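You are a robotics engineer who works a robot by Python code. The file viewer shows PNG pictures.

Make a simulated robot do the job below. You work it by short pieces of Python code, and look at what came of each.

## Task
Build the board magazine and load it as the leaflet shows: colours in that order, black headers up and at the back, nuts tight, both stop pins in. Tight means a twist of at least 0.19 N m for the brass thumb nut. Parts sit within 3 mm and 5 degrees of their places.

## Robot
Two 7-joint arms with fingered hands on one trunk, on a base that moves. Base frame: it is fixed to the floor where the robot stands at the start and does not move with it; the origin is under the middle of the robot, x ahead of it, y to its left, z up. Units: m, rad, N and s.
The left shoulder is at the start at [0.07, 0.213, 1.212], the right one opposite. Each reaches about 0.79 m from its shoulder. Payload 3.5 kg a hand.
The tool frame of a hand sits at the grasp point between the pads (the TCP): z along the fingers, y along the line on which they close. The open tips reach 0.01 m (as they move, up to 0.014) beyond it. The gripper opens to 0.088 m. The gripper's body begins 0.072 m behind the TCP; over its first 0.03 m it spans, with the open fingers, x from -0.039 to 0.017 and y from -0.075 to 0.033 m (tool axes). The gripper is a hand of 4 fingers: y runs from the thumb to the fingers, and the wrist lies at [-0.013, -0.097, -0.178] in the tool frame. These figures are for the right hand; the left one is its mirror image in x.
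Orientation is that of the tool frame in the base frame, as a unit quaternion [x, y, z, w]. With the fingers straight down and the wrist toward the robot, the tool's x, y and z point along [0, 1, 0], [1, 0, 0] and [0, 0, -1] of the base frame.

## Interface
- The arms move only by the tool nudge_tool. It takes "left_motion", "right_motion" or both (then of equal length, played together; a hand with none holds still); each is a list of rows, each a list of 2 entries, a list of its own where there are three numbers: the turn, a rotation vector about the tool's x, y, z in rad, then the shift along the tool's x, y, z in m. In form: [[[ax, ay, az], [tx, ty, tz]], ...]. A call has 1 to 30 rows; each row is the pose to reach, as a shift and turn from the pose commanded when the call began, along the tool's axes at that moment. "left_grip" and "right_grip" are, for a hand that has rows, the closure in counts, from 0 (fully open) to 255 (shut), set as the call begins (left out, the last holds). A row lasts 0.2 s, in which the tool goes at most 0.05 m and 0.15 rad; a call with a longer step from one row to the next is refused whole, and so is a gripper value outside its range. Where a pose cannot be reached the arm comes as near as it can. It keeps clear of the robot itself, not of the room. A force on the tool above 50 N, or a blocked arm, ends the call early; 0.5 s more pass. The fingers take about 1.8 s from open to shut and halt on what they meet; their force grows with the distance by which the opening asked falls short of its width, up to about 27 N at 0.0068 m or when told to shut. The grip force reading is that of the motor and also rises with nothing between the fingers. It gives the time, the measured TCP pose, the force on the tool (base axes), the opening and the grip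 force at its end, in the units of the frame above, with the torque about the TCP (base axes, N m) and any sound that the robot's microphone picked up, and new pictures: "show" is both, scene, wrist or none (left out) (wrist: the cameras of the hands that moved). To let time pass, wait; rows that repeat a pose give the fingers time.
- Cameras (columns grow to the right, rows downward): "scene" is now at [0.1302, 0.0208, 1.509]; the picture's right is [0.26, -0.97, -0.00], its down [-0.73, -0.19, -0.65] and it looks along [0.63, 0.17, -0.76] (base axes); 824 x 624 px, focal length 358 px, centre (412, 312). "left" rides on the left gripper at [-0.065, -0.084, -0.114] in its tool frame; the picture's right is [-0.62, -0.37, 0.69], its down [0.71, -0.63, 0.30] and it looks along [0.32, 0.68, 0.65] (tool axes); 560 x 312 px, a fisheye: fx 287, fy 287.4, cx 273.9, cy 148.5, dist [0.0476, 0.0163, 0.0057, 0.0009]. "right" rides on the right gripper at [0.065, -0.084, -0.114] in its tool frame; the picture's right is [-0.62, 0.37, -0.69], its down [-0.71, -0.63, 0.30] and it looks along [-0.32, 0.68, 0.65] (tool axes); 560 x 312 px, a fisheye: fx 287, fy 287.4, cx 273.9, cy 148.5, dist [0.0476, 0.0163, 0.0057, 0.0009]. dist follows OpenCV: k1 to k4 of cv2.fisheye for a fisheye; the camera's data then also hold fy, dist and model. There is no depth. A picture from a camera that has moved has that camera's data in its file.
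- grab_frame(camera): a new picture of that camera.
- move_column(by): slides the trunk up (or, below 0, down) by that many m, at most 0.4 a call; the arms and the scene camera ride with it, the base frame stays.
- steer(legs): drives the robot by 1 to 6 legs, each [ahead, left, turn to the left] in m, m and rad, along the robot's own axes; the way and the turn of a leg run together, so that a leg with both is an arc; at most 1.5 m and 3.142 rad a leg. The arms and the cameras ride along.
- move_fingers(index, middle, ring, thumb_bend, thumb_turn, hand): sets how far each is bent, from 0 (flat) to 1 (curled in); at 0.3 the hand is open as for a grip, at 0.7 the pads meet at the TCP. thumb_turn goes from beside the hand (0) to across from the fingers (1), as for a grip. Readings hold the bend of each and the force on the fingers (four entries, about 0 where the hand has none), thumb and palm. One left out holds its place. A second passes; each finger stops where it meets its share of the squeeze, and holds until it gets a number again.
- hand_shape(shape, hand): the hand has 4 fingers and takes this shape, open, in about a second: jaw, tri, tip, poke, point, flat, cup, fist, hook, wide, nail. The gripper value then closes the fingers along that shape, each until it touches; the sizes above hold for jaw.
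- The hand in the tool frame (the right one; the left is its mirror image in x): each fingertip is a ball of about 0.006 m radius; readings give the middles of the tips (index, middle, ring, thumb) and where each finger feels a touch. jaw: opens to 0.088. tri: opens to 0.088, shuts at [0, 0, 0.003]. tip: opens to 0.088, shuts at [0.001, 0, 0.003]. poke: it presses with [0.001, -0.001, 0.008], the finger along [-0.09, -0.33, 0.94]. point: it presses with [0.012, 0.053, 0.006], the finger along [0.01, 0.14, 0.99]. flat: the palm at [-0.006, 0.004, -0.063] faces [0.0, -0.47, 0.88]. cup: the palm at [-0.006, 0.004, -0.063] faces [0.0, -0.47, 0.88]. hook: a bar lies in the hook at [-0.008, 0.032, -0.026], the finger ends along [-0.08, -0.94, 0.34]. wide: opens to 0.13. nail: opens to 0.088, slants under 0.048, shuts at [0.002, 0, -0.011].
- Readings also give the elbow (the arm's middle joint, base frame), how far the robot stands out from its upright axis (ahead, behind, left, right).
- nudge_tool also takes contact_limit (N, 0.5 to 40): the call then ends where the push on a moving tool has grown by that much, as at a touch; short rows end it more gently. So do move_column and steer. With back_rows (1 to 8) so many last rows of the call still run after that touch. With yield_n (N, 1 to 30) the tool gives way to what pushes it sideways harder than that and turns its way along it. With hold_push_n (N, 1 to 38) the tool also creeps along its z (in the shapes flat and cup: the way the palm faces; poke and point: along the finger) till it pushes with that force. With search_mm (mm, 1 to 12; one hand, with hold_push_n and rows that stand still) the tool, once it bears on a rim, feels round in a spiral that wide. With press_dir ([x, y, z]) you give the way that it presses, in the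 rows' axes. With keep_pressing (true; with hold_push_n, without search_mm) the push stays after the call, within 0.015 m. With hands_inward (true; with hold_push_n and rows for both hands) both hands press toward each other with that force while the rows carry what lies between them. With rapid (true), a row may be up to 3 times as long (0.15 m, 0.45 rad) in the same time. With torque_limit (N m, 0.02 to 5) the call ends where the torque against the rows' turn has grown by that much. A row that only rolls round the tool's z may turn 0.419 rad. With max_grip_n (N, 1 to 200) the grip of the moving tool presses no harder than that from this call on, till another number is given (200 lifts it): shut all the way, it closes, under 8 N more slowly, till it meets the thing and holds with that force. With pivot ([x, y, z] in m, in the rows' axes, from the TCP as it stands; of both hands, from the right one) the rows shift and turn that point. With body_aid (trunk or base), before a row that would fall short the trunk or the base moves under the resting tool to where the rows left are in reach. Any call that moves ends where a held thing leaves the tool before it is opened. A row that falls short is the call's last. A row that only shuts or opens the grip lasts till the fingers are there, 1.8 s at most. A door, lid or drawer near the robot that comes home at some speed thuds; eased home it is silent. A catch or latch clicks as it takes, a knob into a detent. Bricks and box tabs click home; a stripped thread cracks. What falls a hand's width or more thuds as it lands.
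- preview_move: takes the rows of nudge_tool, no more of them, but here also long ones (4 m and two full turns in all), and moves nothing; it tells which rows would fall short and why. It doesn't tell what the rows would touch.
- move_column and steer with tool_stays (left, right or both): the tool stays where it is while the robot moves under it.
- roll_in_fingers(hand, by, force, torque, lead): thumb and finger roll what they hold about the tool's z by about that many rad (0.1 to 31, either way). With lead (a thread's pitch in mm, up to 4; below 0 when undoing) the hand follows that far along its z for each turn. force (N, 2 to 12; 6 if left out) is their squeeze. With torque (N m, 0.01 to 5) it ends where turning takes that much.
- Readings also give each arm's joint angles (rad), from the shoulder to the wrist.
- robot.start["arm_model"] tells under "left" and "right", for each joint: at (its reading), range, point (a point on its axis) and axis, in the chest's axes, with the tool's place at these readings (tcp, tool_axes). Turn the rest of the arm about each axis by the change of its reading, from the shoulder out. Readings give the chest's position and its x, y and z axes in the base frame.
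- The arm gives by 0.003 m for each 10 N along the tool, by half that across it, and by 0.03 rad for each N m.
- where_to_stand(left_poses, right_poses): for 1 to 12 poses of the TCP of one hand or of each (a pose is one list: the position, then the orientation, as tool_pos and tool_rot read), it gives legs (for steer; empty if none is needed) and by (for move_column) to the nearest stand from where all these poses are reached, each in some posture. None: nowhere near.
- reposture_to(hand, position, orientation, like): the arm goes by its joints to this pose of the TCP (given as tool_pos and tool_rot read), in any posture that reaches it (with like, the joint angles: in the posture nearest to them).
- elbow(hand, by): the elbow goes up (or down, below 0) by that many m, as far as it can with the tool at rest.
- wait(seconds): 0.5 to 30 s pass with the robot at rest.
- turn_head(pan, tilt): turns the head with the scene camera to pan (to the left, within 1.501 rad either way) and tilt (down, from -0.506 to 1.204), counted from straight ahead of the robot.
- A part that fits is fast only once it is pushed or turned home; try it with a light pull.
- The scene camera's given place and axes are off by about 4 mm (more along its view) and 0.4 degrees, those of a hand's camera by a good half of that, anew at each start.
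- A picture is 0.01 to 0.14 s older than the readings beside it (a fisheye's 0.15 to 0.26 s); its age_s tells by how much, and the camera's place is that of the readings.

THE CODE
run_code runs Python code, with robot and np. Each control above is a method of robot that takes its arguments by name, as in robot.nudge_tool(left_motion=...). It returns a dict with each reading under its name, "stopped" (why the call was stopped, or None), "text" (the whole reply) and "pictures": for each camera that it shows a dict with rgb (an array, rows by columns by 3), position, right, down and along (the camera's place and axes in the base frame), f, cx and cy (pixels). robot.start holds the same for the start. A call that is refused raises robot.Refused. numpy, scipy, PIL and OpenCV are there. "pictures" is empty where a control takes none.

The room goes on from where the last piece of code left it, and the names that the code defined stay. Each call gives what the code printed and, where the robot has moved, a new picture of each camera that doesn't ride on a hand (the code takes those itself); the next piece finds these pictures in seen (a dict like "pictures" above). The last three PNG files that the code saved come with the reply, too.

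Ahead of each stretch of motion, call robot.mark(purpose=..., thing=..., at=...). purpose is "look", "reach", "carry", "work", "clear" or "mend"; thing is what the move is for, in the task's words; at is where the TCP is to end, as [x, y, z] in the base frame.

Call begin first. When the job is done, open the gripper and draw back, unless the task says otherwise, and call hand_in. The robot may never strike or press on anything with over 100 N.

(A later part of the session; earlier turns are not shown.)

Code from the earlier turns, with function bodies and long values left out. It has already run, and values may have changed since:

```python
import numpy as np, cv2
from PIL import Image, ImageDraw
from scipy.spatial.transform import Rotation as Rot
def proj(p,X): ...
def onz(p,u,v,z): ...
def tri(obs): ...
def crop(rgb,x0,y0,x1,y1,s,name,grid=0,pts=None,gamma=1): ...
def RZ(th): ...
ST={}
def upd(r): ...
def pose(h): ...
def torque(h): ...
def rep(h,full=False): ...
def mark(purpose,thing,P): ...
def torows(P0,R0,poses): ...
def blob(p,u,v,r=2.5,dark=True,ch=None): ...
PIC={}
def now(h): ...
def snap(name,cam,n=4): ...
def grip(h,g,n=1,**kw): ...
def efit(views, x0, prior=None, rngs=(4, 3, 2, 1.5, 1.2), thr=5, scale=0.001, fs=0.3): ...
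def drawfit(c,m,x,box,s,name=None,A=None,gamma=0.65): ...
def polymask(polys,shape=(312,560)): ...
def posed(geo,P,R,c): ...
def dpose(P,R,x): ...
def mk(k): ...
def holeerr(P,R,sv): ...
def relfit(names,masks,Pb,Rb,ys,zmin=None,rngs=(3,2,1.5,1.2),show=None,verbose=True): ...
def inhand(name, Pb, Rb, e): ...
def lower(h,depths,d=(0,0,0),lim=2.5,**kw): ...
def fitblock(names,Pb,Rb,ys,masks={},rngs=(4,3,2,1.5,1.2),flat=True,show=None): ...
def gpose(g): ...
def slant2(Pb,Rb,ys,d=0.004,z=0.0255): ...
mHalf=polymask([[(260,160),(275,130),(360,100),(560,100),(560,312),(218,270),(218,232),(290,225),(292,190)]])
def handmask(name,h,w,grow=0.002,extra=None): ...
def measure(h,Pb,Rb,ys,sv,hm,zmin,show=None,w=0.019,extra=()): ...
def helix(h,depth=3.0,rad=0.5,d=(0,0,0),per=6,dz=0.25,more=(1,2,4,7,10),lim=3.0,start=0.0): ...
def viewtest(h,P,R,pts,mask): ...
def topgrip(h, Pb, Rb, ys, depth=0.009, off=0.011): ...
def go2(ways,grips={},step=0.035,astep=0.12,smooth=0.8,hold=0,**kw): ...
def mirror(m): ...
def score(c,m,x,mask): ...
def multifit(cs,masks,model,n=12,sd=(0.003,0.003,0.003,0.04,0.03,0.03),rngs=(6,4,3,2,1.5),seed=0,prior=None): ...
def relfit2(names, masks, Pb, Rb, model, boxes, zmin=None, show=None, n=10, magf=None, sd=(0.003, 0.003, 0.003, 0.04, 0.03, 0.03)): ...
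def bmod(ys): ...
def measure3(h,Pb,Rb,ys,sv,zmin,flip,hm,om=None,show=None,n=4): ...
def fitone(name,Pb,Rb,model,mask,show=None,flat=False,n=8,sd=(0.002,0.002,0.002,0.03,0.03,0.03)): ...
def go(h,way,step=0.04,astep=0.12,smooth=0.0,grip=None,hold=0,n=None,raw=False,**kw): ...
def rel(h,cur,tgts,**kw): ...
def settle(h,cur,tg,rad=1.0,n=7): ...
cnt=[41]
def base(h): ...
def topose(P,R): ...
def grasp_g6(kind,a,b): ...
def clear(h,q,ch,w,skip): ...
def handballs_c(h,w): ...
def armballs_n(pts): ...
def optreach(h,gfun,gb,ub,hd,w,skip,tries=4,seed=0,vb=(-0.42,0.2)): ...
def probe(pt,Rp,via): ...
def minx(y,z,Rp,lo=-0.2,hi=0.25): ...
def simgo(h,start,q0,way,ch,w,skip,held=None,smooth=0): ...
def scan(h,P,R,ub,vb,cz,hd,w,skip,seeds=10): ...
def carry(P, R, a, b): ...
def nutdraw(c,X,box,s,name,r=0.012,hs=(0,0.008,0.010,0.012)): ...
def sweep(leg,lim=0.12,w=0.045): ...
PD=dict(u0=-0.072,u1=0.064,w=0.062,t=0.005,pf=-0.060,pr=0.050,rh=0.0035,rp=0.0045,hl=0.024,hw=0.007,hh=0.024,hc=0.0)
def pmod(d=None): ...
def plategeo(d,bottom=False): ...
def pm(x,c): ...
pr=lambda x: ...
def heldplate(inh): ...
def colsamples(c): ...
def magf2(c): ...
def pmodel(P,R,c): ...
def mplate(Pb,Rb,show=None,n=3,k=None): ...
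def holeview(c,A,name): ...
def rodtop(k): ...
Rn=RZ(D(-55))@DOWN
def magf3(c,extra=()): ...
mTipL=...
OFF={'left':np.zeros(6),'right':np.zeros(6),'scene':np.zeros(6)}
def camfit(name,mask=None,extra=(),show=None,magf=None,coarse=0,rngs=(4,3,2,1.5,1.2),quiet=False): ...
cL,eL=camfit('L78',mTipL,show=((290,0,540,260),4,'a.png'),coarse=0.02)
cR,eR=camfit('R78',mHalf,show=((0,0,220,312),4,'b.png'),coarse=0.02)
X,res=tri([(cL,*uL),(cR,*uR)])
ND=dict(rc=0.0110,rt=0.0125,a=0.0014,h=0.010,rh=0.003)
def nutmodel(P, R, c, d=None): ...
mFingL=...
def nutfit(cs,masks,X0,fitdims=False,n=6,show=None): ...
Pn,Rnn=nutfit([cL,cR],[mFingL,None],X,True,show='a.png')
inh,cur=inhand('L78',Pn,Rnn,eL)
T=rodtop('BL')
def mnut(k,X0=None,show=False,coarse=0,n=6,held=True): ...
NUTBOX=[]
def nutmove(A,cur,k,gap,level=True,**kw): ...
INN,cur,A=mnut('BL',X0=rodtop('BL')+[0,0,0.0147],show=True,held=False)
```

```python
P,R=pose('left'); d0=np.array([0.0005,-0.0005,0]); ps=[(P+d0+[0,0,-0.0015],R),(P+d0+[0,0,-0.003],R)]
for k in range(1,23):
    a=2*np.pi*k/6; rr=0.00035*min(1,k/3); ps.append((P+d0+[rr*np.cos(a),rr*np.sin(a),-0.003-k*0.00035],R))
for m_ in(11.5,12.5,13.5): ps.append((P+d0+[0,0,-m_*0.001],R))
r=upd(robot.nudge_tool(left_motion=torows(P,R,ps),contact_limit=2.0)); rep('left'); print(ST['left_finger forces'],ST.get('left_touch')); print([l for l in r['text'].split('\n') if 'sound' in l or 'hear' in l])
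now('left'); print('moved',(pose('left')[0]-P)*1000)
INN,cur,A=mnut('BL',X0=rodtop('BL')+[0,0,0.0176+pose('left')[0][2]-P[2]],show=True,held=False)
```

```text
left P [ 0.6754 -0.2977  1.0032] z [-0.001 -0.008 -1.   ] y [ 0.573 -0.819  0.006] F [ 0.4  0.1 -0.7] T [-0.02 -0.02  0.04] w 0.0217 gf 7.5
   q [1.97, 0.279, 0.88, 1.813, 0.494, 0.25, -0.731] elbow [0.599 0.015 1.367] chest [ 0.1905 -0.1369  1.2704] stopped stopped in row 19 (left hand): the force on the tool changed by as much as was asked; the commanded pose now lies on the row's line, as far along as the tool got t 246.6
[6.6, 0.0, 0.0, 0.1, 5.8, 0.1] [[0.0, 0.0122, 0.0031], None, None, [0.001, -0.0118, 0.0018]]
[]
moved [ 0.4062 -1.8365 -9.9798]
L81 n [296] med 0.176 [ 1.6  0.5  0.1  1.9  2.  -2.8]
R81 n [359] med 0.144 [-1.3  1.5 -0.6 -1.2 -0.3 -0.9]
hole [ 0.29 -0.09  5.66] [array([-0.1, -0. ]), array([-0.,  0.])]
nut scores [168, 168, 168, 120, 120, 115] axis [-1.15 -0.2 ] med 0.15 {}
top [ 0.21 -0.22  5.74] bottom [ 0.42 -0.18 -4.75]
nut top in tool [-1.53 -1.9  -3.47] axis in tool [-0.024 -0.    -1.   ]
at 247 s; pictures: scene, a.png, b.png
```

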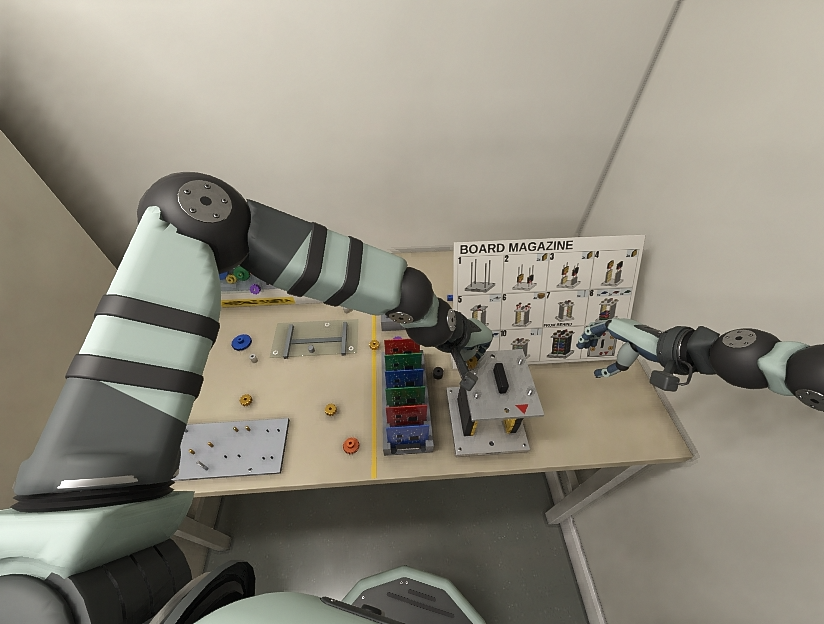

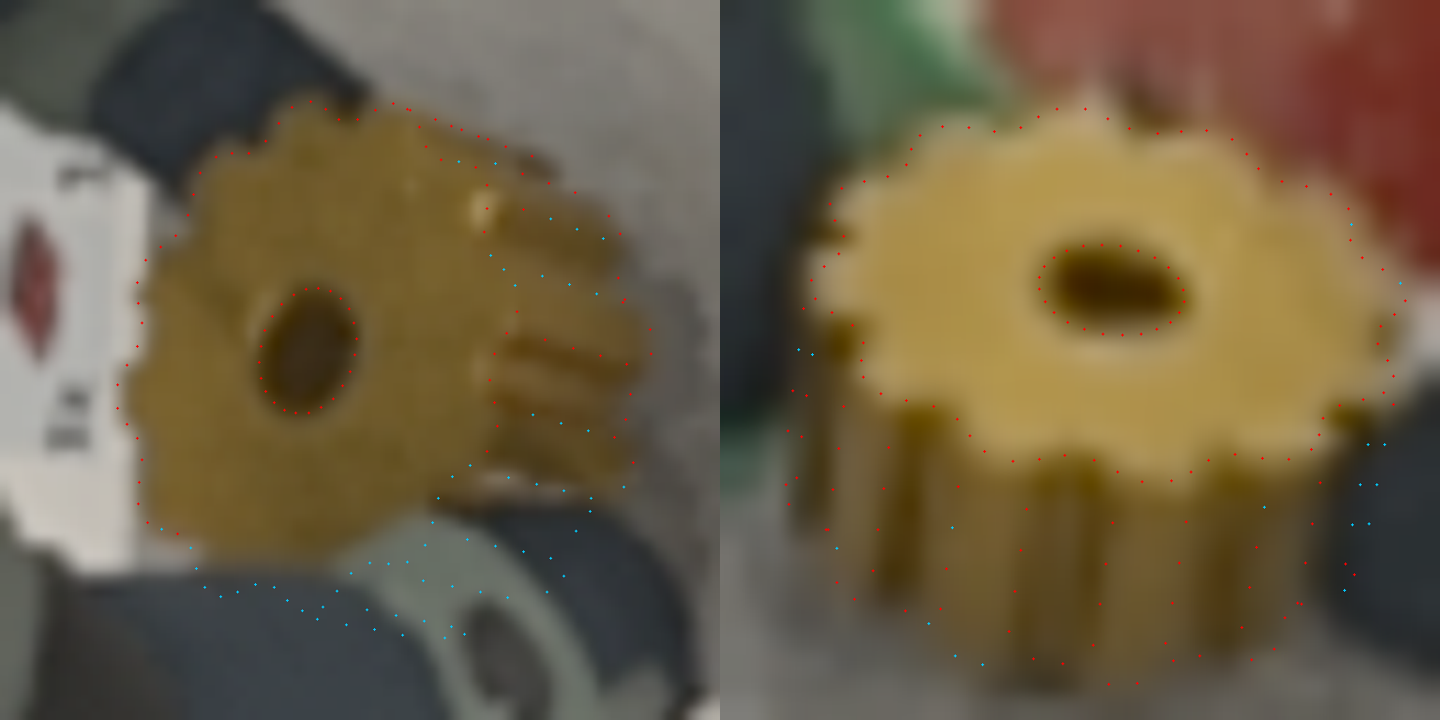

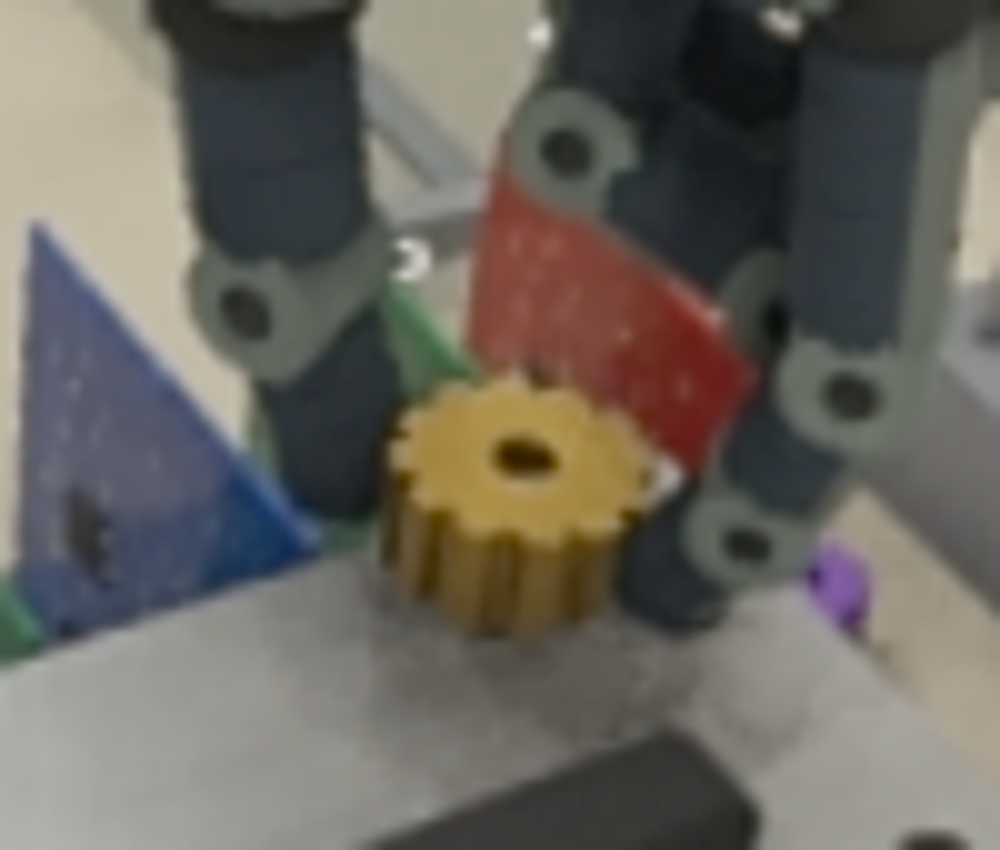

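```python
mark('work','brass nut',rodtop('BL')); z0=A[0][2]; P,R=pose('left'); t0=ST['time']
r=upd(robot.roll_in_fingers(hand='left',by=6.28,lead=1.0,torque=0.1)); print(r['text'][:1500]); print('dt',ST['time']-t0)
now('left'); print('moved',(pose('left')[0]-P)*1000)
INN,cur,A=mnut('BL',X0=A[0]-[0,0,0.001],show=True,held=False)
```

```text
time: 271.0
left_tool_pos: [0.7366, -0.0475, 1.0031]
left_tool_rot: [0.886, 0.463, -0.002, 0.007]
left_wrist_force: [-0.5, -0.3, -0.1]
left_wrist_torque: [0.02, 0.02, 0.0]
left_gripper_width: 0.0313
left_finger_force: 0.0
left_shape: tip
left_bend: [0.57, 0.96, 0.98, 0.56, 1.0]
left_finger forces: [0.1, 0.1, 0.1, 0.1, 0.0, 0.0]
left_fingertips: [[-0.0009, 0.0201, 0.0024], [0.0072, -0.0023, -0.043], [0.0211, -0.0036, -0.0497], [0.0012, -0.0211, 0.0017]]
left_joint angles: [1.965, 0.283, 0.878, 1.813, 0.487, 0.255, -0.733]
left_elbow: [0.5614, 0.2221, 1.3662]
right_tool_pos: [0.76, -0.236, 1.0584]
right_tool_rot: [0.483, 0.858, 0.139, -0.105]
right_wrist_force: [-0.2, -0.4, 0.2]
right_wrist_torque: [-0.03, 0.02, -0.02]
right_gripper_width: 0.0397
right_finger_force: 0.0
right_shape: jaw
right_bend: [0.52, 0.51, 0.52, 0.52, 1.0]
right_finger forces: [0.0, 0.0, 0.0, 0.0, 0.0, 0.1]
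right_fingertips: [[0.005, 0.0261, 0.0024], [-0.0096, 0.0259, 0.0035], [-0.0237, 0.0267, 0.0007], [-0.0001, -0.0262, 0.0035]]
right_joint angles: [2.32, 0.691, 0.222, 1.836, -0.183, -0.175, -0.822]
right_elbow: [0.4928, -0.4525, 1.4083]
trunk travel left (down, up): [-0.835, 0.005]
robot x, y, heading: [0.2234, -0.0618, 0.028]
stands out: [0.594, 0.265, 0.34, 0.472]
chest position: [0.2257, -0.0626, 1.2704]
chest axes: [[0.9996, 0.0276, -0.0035], [-0.0276, 0.9996, 0.0009], [0.0035, -0.0008, 1.0]]
head pan, tilt: [0.258, 0.857]
fingers rolled: 6.266
strokes: 12
dt 24.400000000000006
moved [ 0.1898 -0.1923 -0.6885]
L82 n [303] med 0.195 [ 0.8  0.  -0.5  1.8  0.3 -1.2]
R82 n [363] med 0.147 [-1.   1.4 -0.8 -1.  -0.2 -1. ]
hole [ 0.36 -0.01  4.25] [array([-0.1, -0. ]), array([-0.1,  0.1])]
nut scores [157, 157, 156, 126, 126, 125] axis [-0.71 -0.6 ] med 0.17 {}
top [ 0.22 -0.16  4.29] bottom [ 0.35 -0.05 -6.21]
nut top in tool [-0.89 -2.14 -3.08] axis in tool [-0.026  0.016 -1.   ]
at 271 s; pictures: scene, a.png, b.png
```

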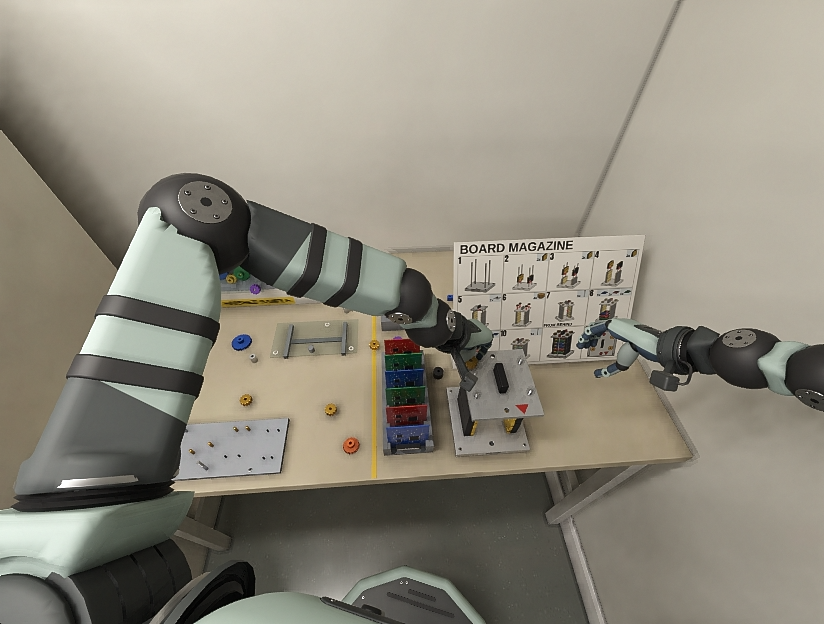

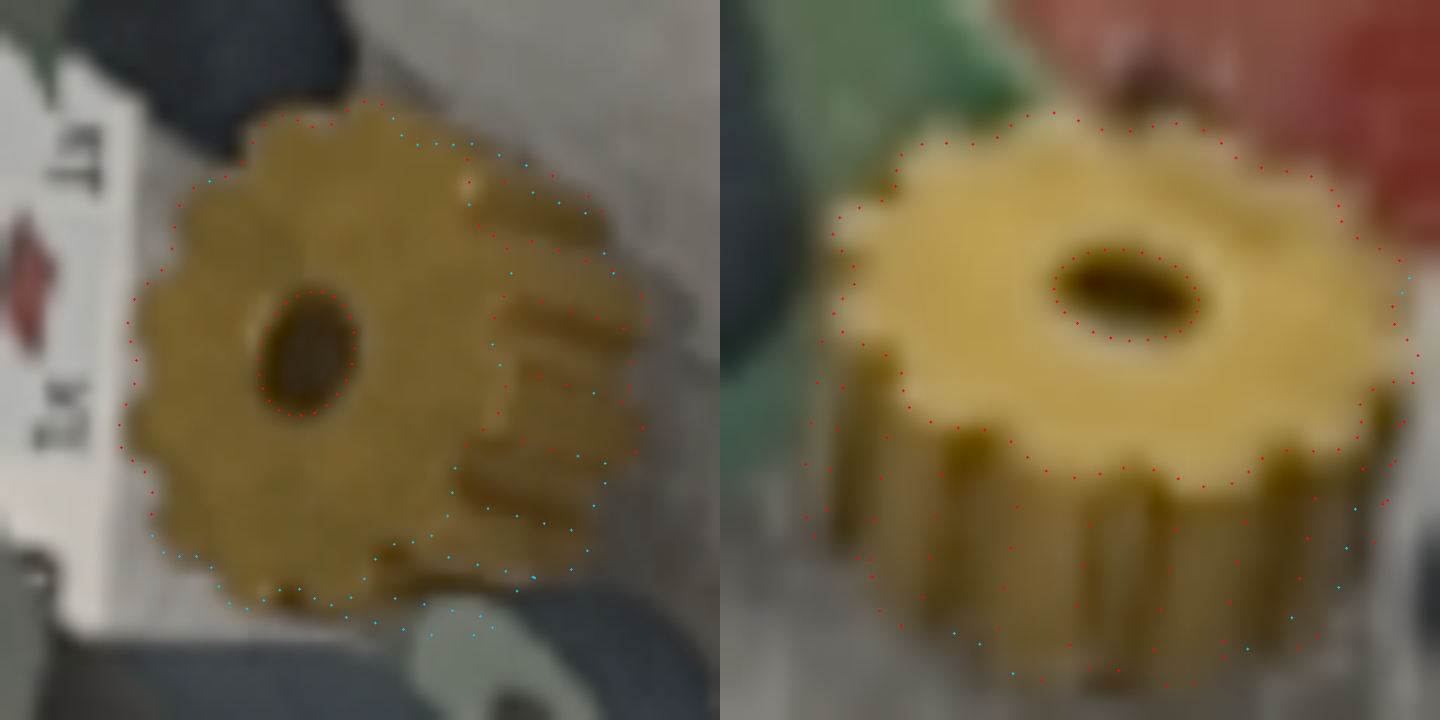

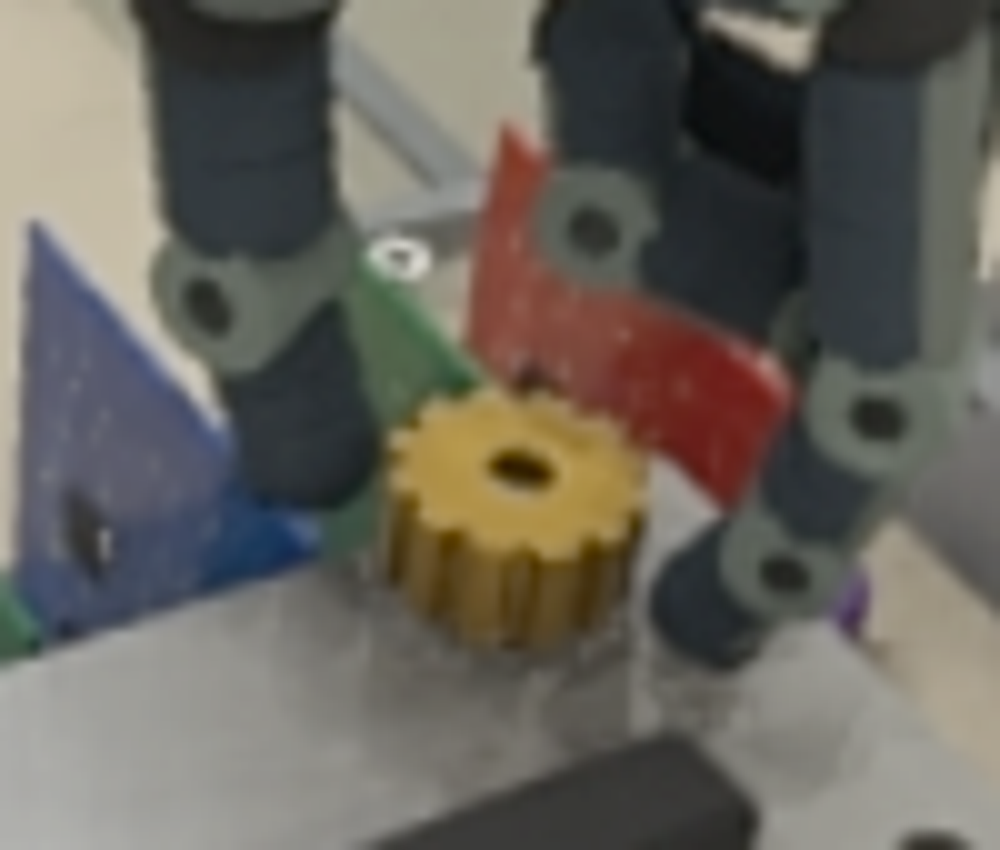

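```python
def roll(by=31,lead=1.25,torque=0.26,**kw):
    P,R=pose('left'); t0=ST['time']; ST.pop('left_touch',None)
    r=upd(robot.roll_in_fingers(hand='left',by=by,lead=lead,torque=torque,**kw)); L=r['text'].split('\n'); i=[k for k,l in enumerate(L) if l.startswith('head pan')][0]
    print([l for l in L[:i] if not l.startswith(('left','right','time','trunk','robot','stands','chest'))],L[i+1:],'stopped',r['stopped'],'dt',round(ST['time']-t0,1)); rep('left')
    now('left'); print('moved',(pose('left')[0]-P)*1000,'turn',np.degrees(Rot.from_matrix(pose('left')[1]@R.T).as_rotvec()).round(1)); return r,pose('left')[0]-P
r,d=roll()
INN,cur,A=mnut('BL',X0=A[0]+[0,0,d[2]],show=True,held=False)
```

```text
[] ['fingers rolled: 18.169', 'strokes: 30'] stopped None dt 61.6
left P [ 0.6743 -0.2969  1.0002] z [-0.002 -0.014 -1.   ] y [ 0.573 -0.819  0.011] F [-0.4  0.1  0.2] T [ 0.02 -0.03  0.01] w 0.0222 gf 0.1
   q [1.958, 0.278, 0.874, 1.808, 0.483, 0.257, -0.735] elbow [0.603 0.013 1.362] chest [ 0.1925 -0.137   1.2719] stopped None t 332.6
moved [ 0.3182 -0.3697 -4.3561] turn [ 0.2 -0.   0.1]
L83 n [299] med 0.221 [ 0.4 -0.   1.6  2.8  4.1  0.3]
R83 n [361] med 0.136 [-1.4  1.1 -0.3  0.4 -0.3  1.8]
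hole [ 3.01 -0.07  0.94] [array([-0.7, -0. ]), array([-0.3,  0.3])]
nut scores [121, 118, 94, 81, 81, 77] axis [-1.18 -1.29] med 0.24 {}
top [1.05 0.09 1.31] bottom [ 1.27  0.33 -9.18]
nut top in tool [ 0.46 -1.74 -2.78] axis in tool [-0.04   0.016 -0.999]
at 333 s; pictures: scene, a.png, b.png
```

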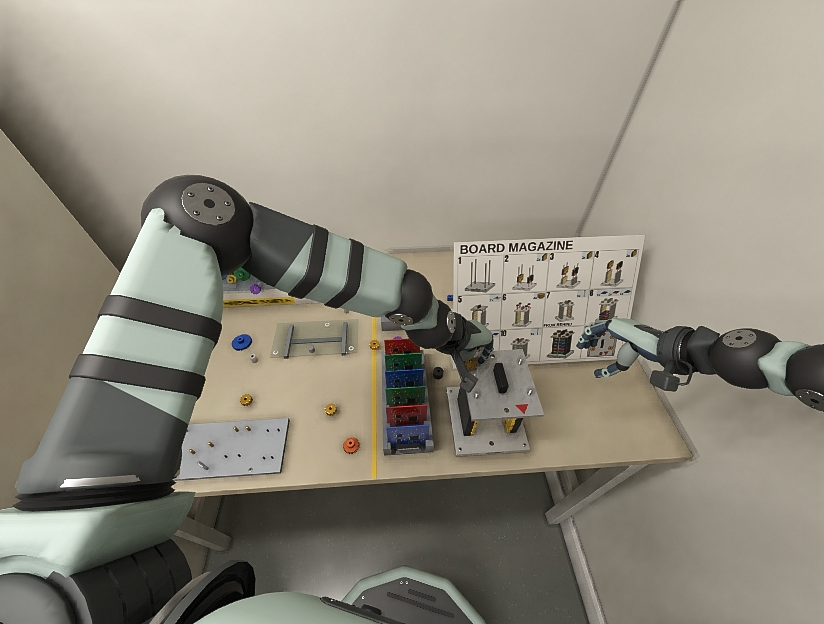

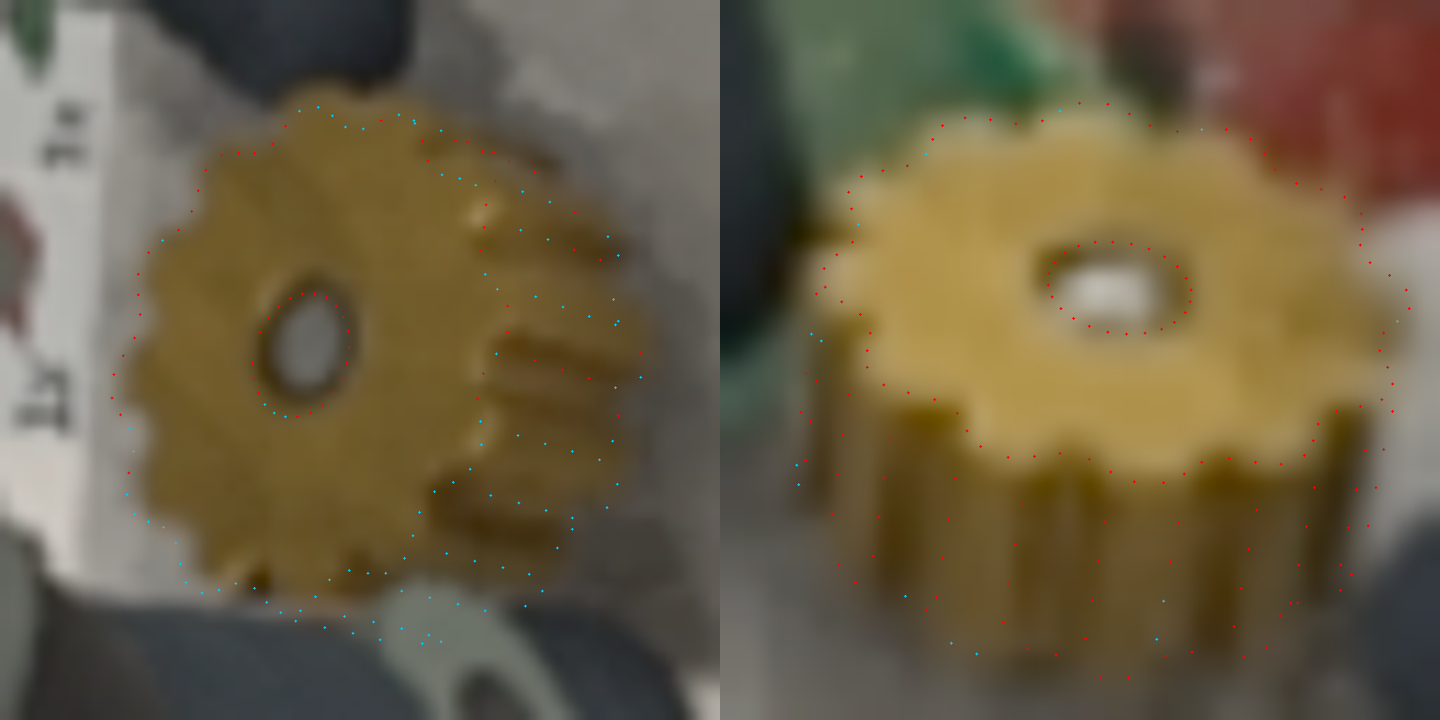

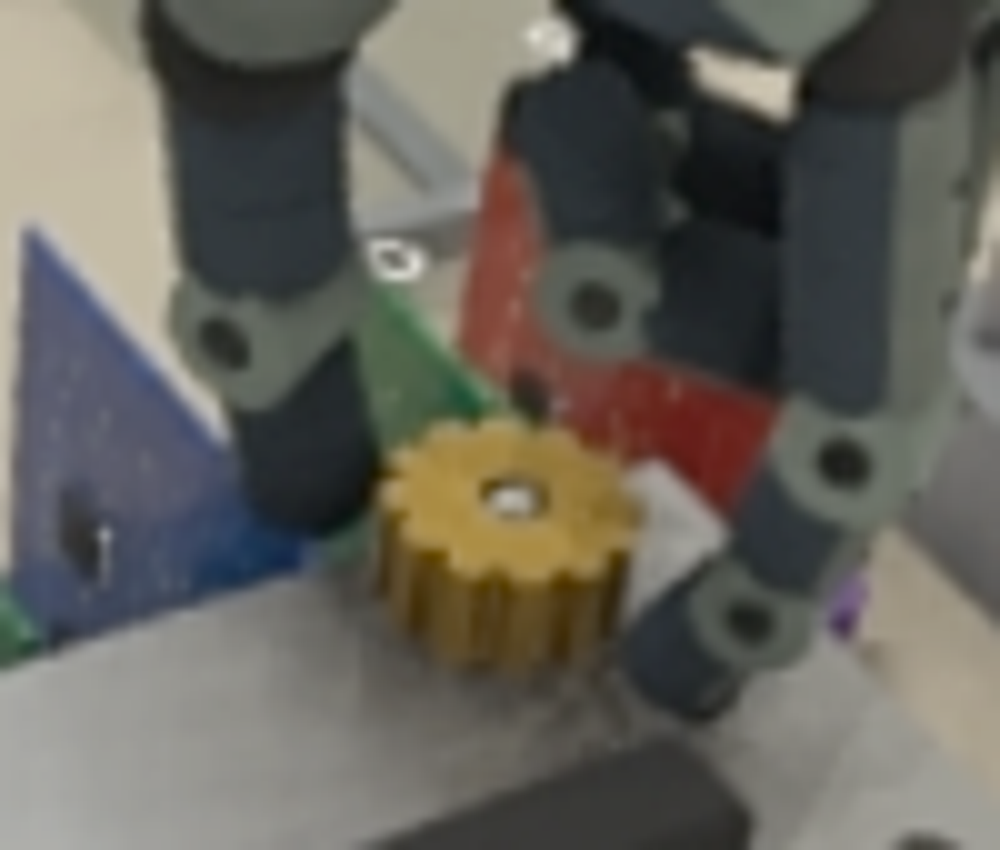

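```python
r,d=roll()
def nutz(k,z0,show=True,snapit=True):
    if snapit: cnt[0]+=1; now('left'); now('right'); snap('L%d'%cnt[0],'left',6); snap('R%d'%cnt[0],'right',6)
    a,b='L%d'%cnt[0],'R%d'%cnt[0]; T=rodtop(k); X0=T+[0,0,z0]; ex=[(X0-[0.012,0.012,0.011],X0+[0.012,0.012,0.001])]+NUTBOX
    cs=[camfit(a,mTipL,ex,quiet=True)[0],camfit(b,mHalf|handmask(b,'left',0.03,grow=0.003),ex,quiet=True)[0]]; masks=[mFingL,None]; out=[]
    for j in range(6):
      for dz in(-0.0015,0,0.0015):
        R0=RZ(j*np.pi/36); m=lambda x,c,R0=R0: tuple(q[:-24] for q in nutmodel(X0+x[:3],RZ(x[3])@R0,c)); sd=np.array([0.0003,0.0003,0.003,0.1])
        x,info=efit([(c,m,mk_,1) for c,mk_ in zip(cs,masks)],[0,0,dz,0],prior=lambda x:x/sd,rngs=(2,1.5,1.0),thr=3)
        out.append((sum(score(c,m,x,mk_) for c,mk_ in zip(cs,masks)),x,m,info,j))
    out.sort(key=lambda a:-a[0]); s,x,m,info,j=out[0]
    print('nut',k,'top over rod end mm',round((z0+x[2])*1000,2),'xy',(x[:2]*1000).round(2),'rib phase',round(float(np.degrees(x[3])+j*5)%30,1),[round(o[0]) for o in out[:6]])
    if show:
        ims=[]
        for i,c in enumerate(cs):
            u,v=proj(c,X0-[0,0,0.005]); w=int(287*0.024/np.linalg.norm(c['position']-X0))//2*2; y0=max(0,int(v)-w); x0=max(0,int(u)-w)
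            ims.append(np.array(drawfit(c,m,x,(x0,y0,x0+2*w,y0+2*w),int(720/(2*w))+1,None,info['A'][i]).resize((720,720))))
        Image.fromarray(np.hstack(ims)).save('a.png')
    return z0+x[2]
zz=nutz('BL',0.0004+d[2])
```

```text
[] ['fingers rolled: 18.692', 'strokes: 30'] stopped None dt 61.6
left P [ 0.6756 -0.2964  0.9973] z [-0.002 -0.016 -1.   ] y [ 0.573 -0.819  0.012] F [-0.8 -0.8  2.1] T [ 0.01 -0.03  0.  ] w 0.0204 gf 0.0
   q [1.953, 0.279, 0.871, 1.806, 0.476, 0.264, -0.738] elbow [0.599 0.013 1.365] chest [ 0.1926 -0.137   1.2719] stopped None t 394.2
moved [-0.2601  0.0735 -2.3942] turn [-0.3  0.  -0.1]
nut BL top over rod end mm 1.56 xy [-0.27 -0.26] rib phase 13.4 [115, 114, 114, 77, 75, 75]
at 394 s; pictures: scene, a.png
```

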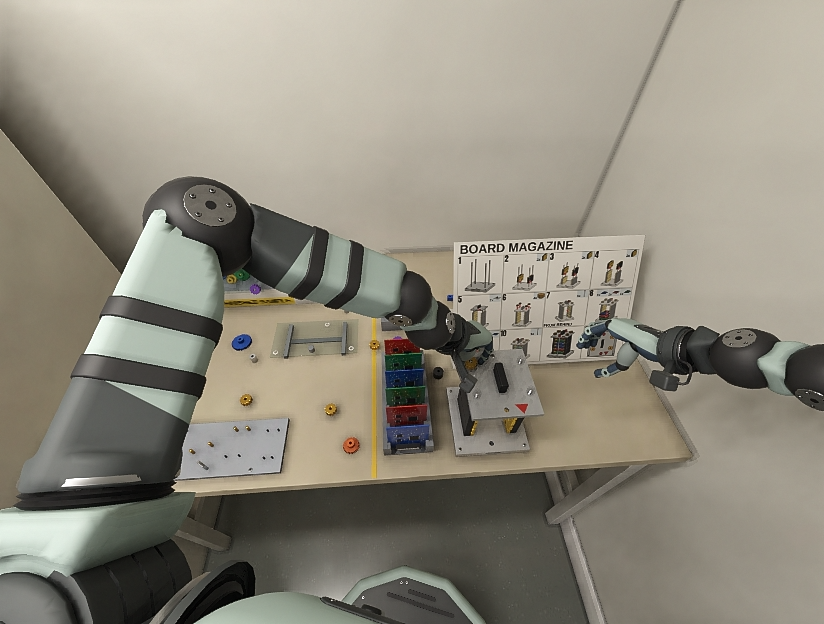

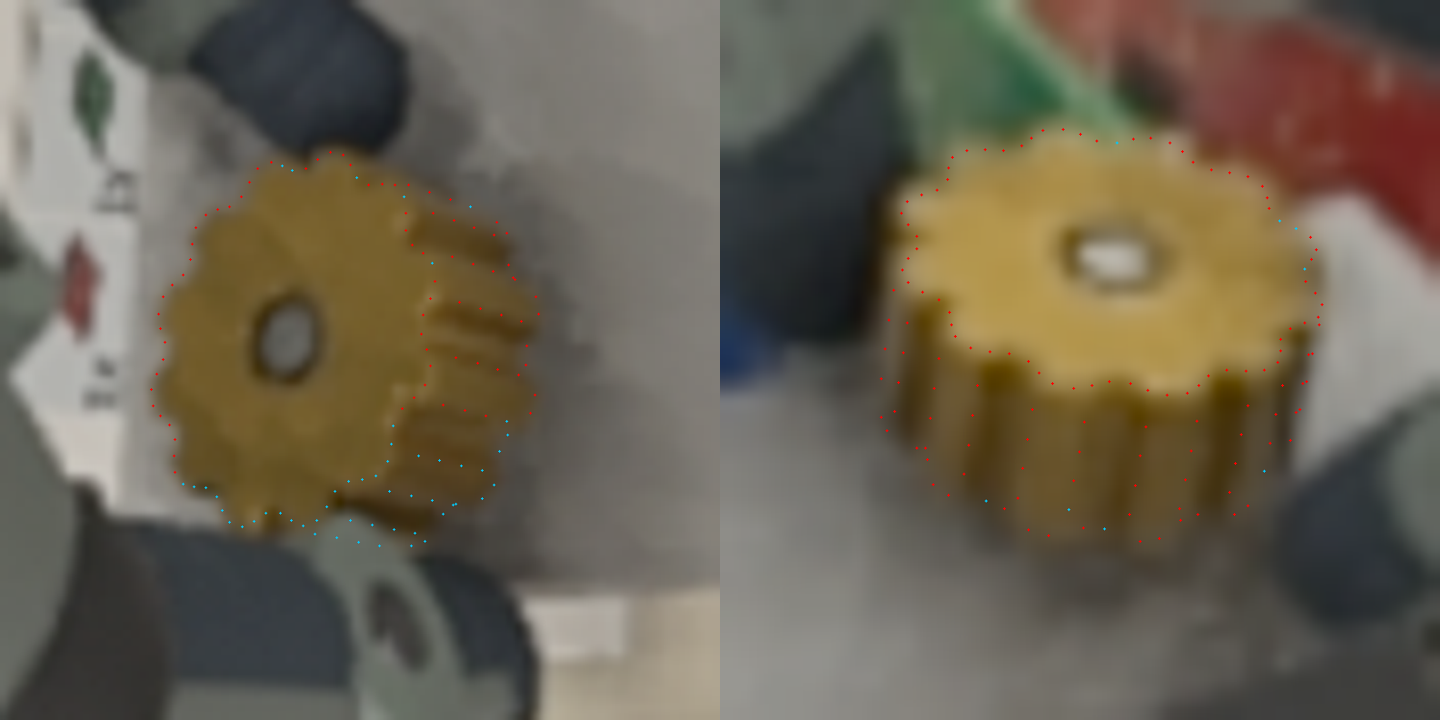

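```python
k_=cnt[0]; cnt[0]=83; nutz('BL',0.0012,show=False,snapit=False); cnt[0]=82; nutz('BL',0.0042,show=False,snapit=False); cnt[0]=81; nutz('BL',0.0057,show=False,snapit=False); cnt[0]=k_
# height of the nut on the table against the top plate (8 mm)
Pq=np.array([1.1036,-0.2773,0.822]); obs=[]
for q,g in(('R51',(116.5,165)),('R52',(70,216)),('L52',(384.5,42)),('R50',(165.5,242)),('L51',(371,90))):
    p=PIC[q]; OFF[p['cam']]=np.zeros(6); mf=lambda c,e: posed(plategeo(PD),Pq,RZ(0.008),c)
    c,e=camfit(q,None,magf=mf,coarse=0.008,rngs=(3,2,1.5,1.2)); u,v=blob(p,*g,2.2); obs.append((c,u,v))
print(tri(obs)); print(tri(obs[:4]))
for h in OFF: OFF[h]=np.zeros(6)
ims=[crop(PIC['L%d'%k]['rgb'],255,165,335,245,9,None,gamma=0.55) for k in(83,84)]; Image.fromarray(np.hstack(ims)).save('a.png')
ims=[crop(PIC['R%d'%k]['rgb'],80,45,130,100,14,None,gamma=0.7) for k in(83,84)]; Image.fromarray(np.hstack(ims)).save('b.png')
```

```text
nut BL top over rod end mm 1.87 xy [ 0.24 -0.35] rib phase 4.3 [123, 123, 123, 123, 123, 123]
nut BL top over rod end mm 4.41 xy [ 0.19 -0.27] rib phase 14.0 [115, 115, 115, 115, 115, 115]
nut BL top over rod end mm 5.76 xy [ 0.28 -0.26] rib phase 5.2 [120, 120, 120, 120, 120, 120]
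R51 n [295] med 0.099 [ 3.1  1.3 -1.   0.4  3.  -0.5]
R52 n [268] med 0.093 [-2.3  1.8 -0.7  0.1  0.6  0.6]
L52 n [247] med 0.118 [0.9 0.  0.6 1.8 3.3 1.1]
R50 n [302] med 0.124 [ 1.4  0.6  3.6 -1.3  3.6  0.5]
L51 n [246] med 0.144 [4.2 1.  0.9 1.5 6.5 0.5]
(array([ 1.0181, -0.4299,  0.8375]), [array([ 0. , -0.2]), array([-0.1, -0.2]), array([-0. , -0.1]), array([ 0.1, -0.1]), array([ 0.1, -0.2])])
(array([ 1.0181, -0.43  ,  0.8373]), [array([ 0.1, -0.1]), array([-0. , -0.1]), array([ 0. , -0.2]), array([ 0.1, -0. ])])
at 394 s; pictures: a.png, b.png
```

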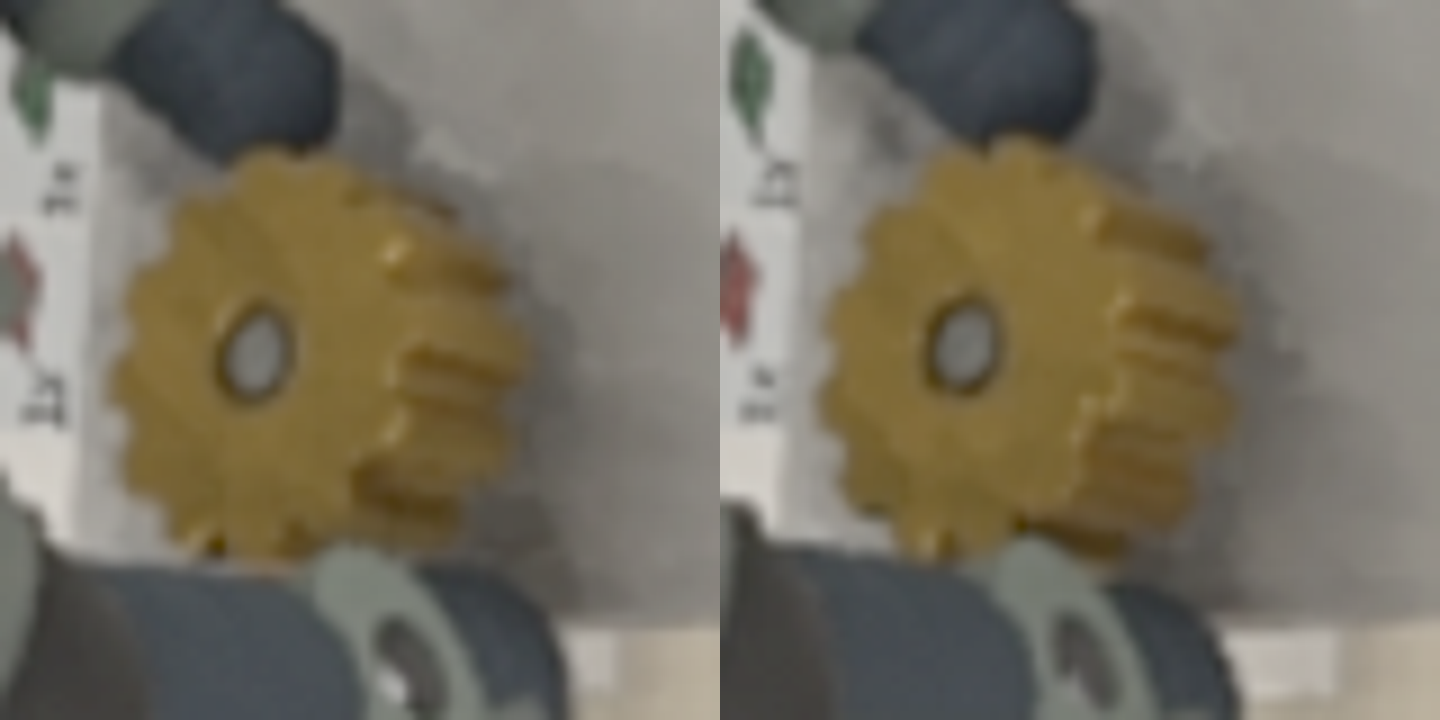

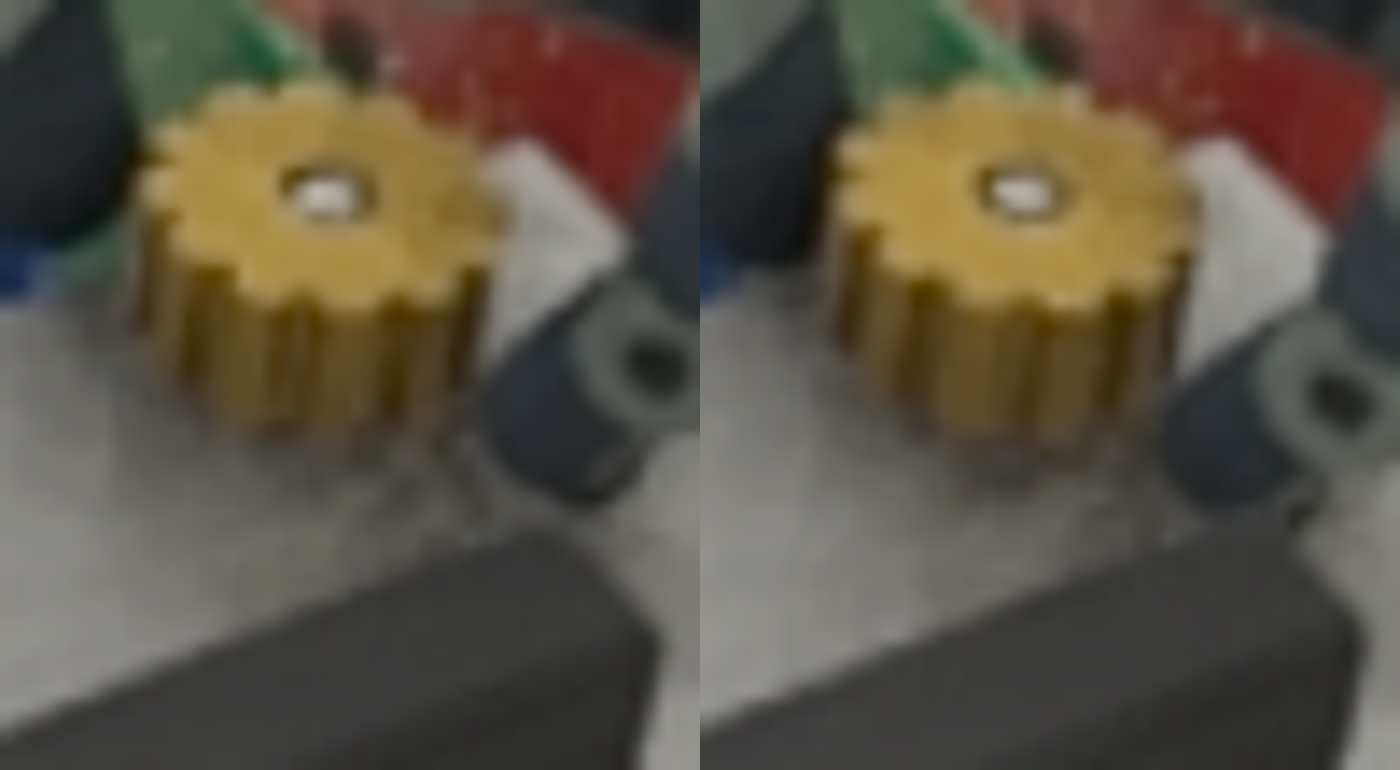

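```python
NOM=np.array([-0.0019,-0.0017,-0.0036])
def recentre(k,z,name=None):
    name=name or 'L%d'%cnt[0]; X0=rodtop(k)+[0,0,z]; c,e=camfit(name,mTipL,[(X0-[0.012,0.012,0.011],X0+[0.012,0.012,0.001])]+NUTBOX,quiet=True)
    inh,cur=inhand(name,X0,np.eye(3),e); print('nut in tool',(inh[0]*1000).round(2),'axis',inh[1][:,2].round(3)); return inh[0]-NOM
dt=recentre('BL',0.0016); print(dt)
r=upd(robot.nudge_tool(left_motion=[[[0,0,0],[float(a) for a in dt]]]*2)); rep('left')
r=grip('left',255,max_grip_n=200); rep('left'); print(ST['left_finger forces'],ST.get('left_touch'),ST['left_fingertips'])
print([l for l in r['text'].split('\n') if 'allow' in l])
```

```text
nut in tool [-1.18 -2.64 -5.72] axis [-0.006  0.017 -1.   ]
[ 0.0007 -0.0009 -0.0021]
left P [ 0.6739 -0.2947  0.996 ] z [-0.004 -0.015 -1.   ] y [ 0.573 -0.819  0.01 ] F [ 0.3 -1.5  0.2] T [ 0.01  0.02 -0.01] w 0.0307 gf 0.0
   q [1.957, 0.283, 0.871, 1.812, 0.478, 0.26, -0.738] elbow [0.603 0.015 1.363] chest [ 0.1907 -0.1364  1.2713] stopped None t 395.0
left P [ 0.6756 -0.2959  0.9981] z [-0.002 -0.014 -1.   ] y [ 0.571 -0.821  0.011] F [ 0.2 -0.7 -1. ] T [-0.02 -0.02 -0.05] w 0.0157 gf 12.4
   q [1.957, 0.283, 0.871, 1.812, 0.478, 0.26, -0.738] elbow [0.603 0.015 1.363] chest [ 0.1906 -0.1366  1.2714] stopped None t 396.3
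[20.3, 0.0, 0.0, 0.1, 20.1, 0.1] [[0.0004, 0.0129, 0.003], None, None, [0.001, -0.0111, 0.0019]] [[0.0, 0.0132, 0.0025], [0.0075, -0.0034, -0.0444], [0.0207, -0.0064, -0.0501], [0.002, -0.0125, 0.0022]]
["left joints allow a turn about the tool's z of: [2.618, -1.571]"]
at 396 s; pictures: scene
```

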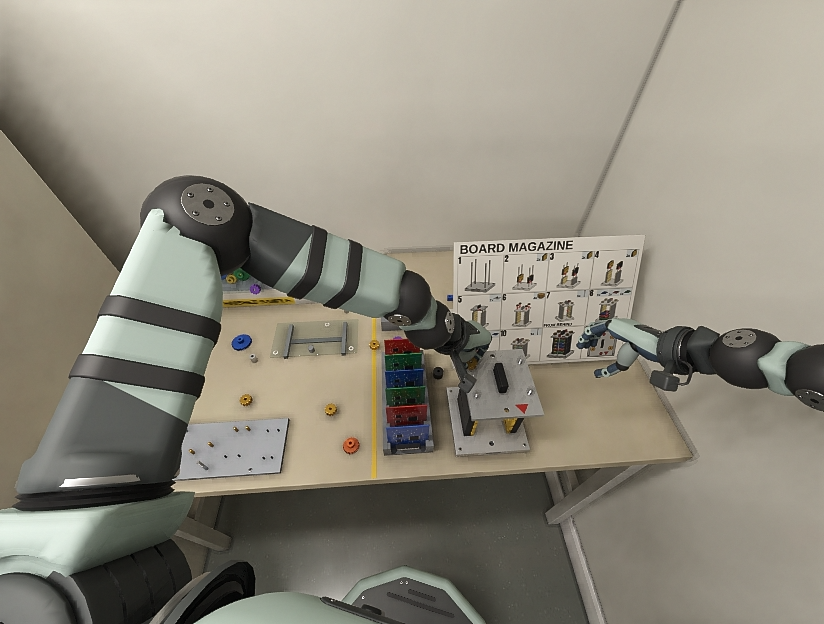

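```python
snap('La','left',4); snap('Ra','right',4)
def tq(n=1):
    return torque('left')[2]
def wrist(lim=0.22,step=0.03,n=24):
    P,R=pose('left'); t0=ST['time']
    r=upd(robot.nudge_tool(left_motion=[[[0,0,step*(k+1)],[0,0,0]] for k in range(n)],torque_limit=lim)); rep('left'); print(ST['left_finger forces'],ST.get('left_touch'),ST['left_fingertips'][0::3])
    L=r['text'].split('\n'); print([l for l in L if not l.startswith(('left','right','time','trunk','robot','stands','chest','head'))])
    print('turned',Rot.from_matrix(R.T@pose('left')[1]).as_rotvec().round(3),'dt',round(ST['time']-t0,1)); return r
r=wrist()
snap('Lb','left',4); snap('Rb','right',4)
Image.fromarray(np.hstack([crop(PIC[q]['rgb'],245,155,335,255,8,None,gamma=0.55) for q in('La','Lb')])).save('a.png')
Image.fromarray(np.hstack([crop(PIC[q]['rgb'],70,35,140,100,10,None,gamma=0.7) for q in('Ra','Rb')])).save('b.png')
```

```text
left P [ 0.6765 -0.2949  0.9978] z [-0.003 -0.014 -1.   ] y [ 0.181 -0.983  0.013] F [0.2 0.5 1.2] T [-0.05 -0.01  0.23] w 0.0156 gf 27.4
   q [1.951, 0.326, 0.796, 1.703, 0.251, -0.059, -1.192] elbow [0.604 0.028 1.36 ] chest [ 0.1911 -0.1367  1.2714] stopped stopped in row 16 (left hand): the torque grew by the amount asked; the commanded pose is now the measured one t 401.5
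[26.4, 0.1, 0.0, 0.1, 26.3, 0.0] [[0.0, 0.013, 0.003], None, None, [-0.0031, -0.0117, 0.0018]] [[0.0, 0.0132, 0.0025], [-0.0032, -0.0126, 0.0027]]
['stopped in row 16 (left hand): the torque grew by the amount asked; the commanded pose is now the measured one']
turned [ 0.003 -0.001  0.429] dt 5.2
at 401 s; pictures: scene, a.png, b.png
```

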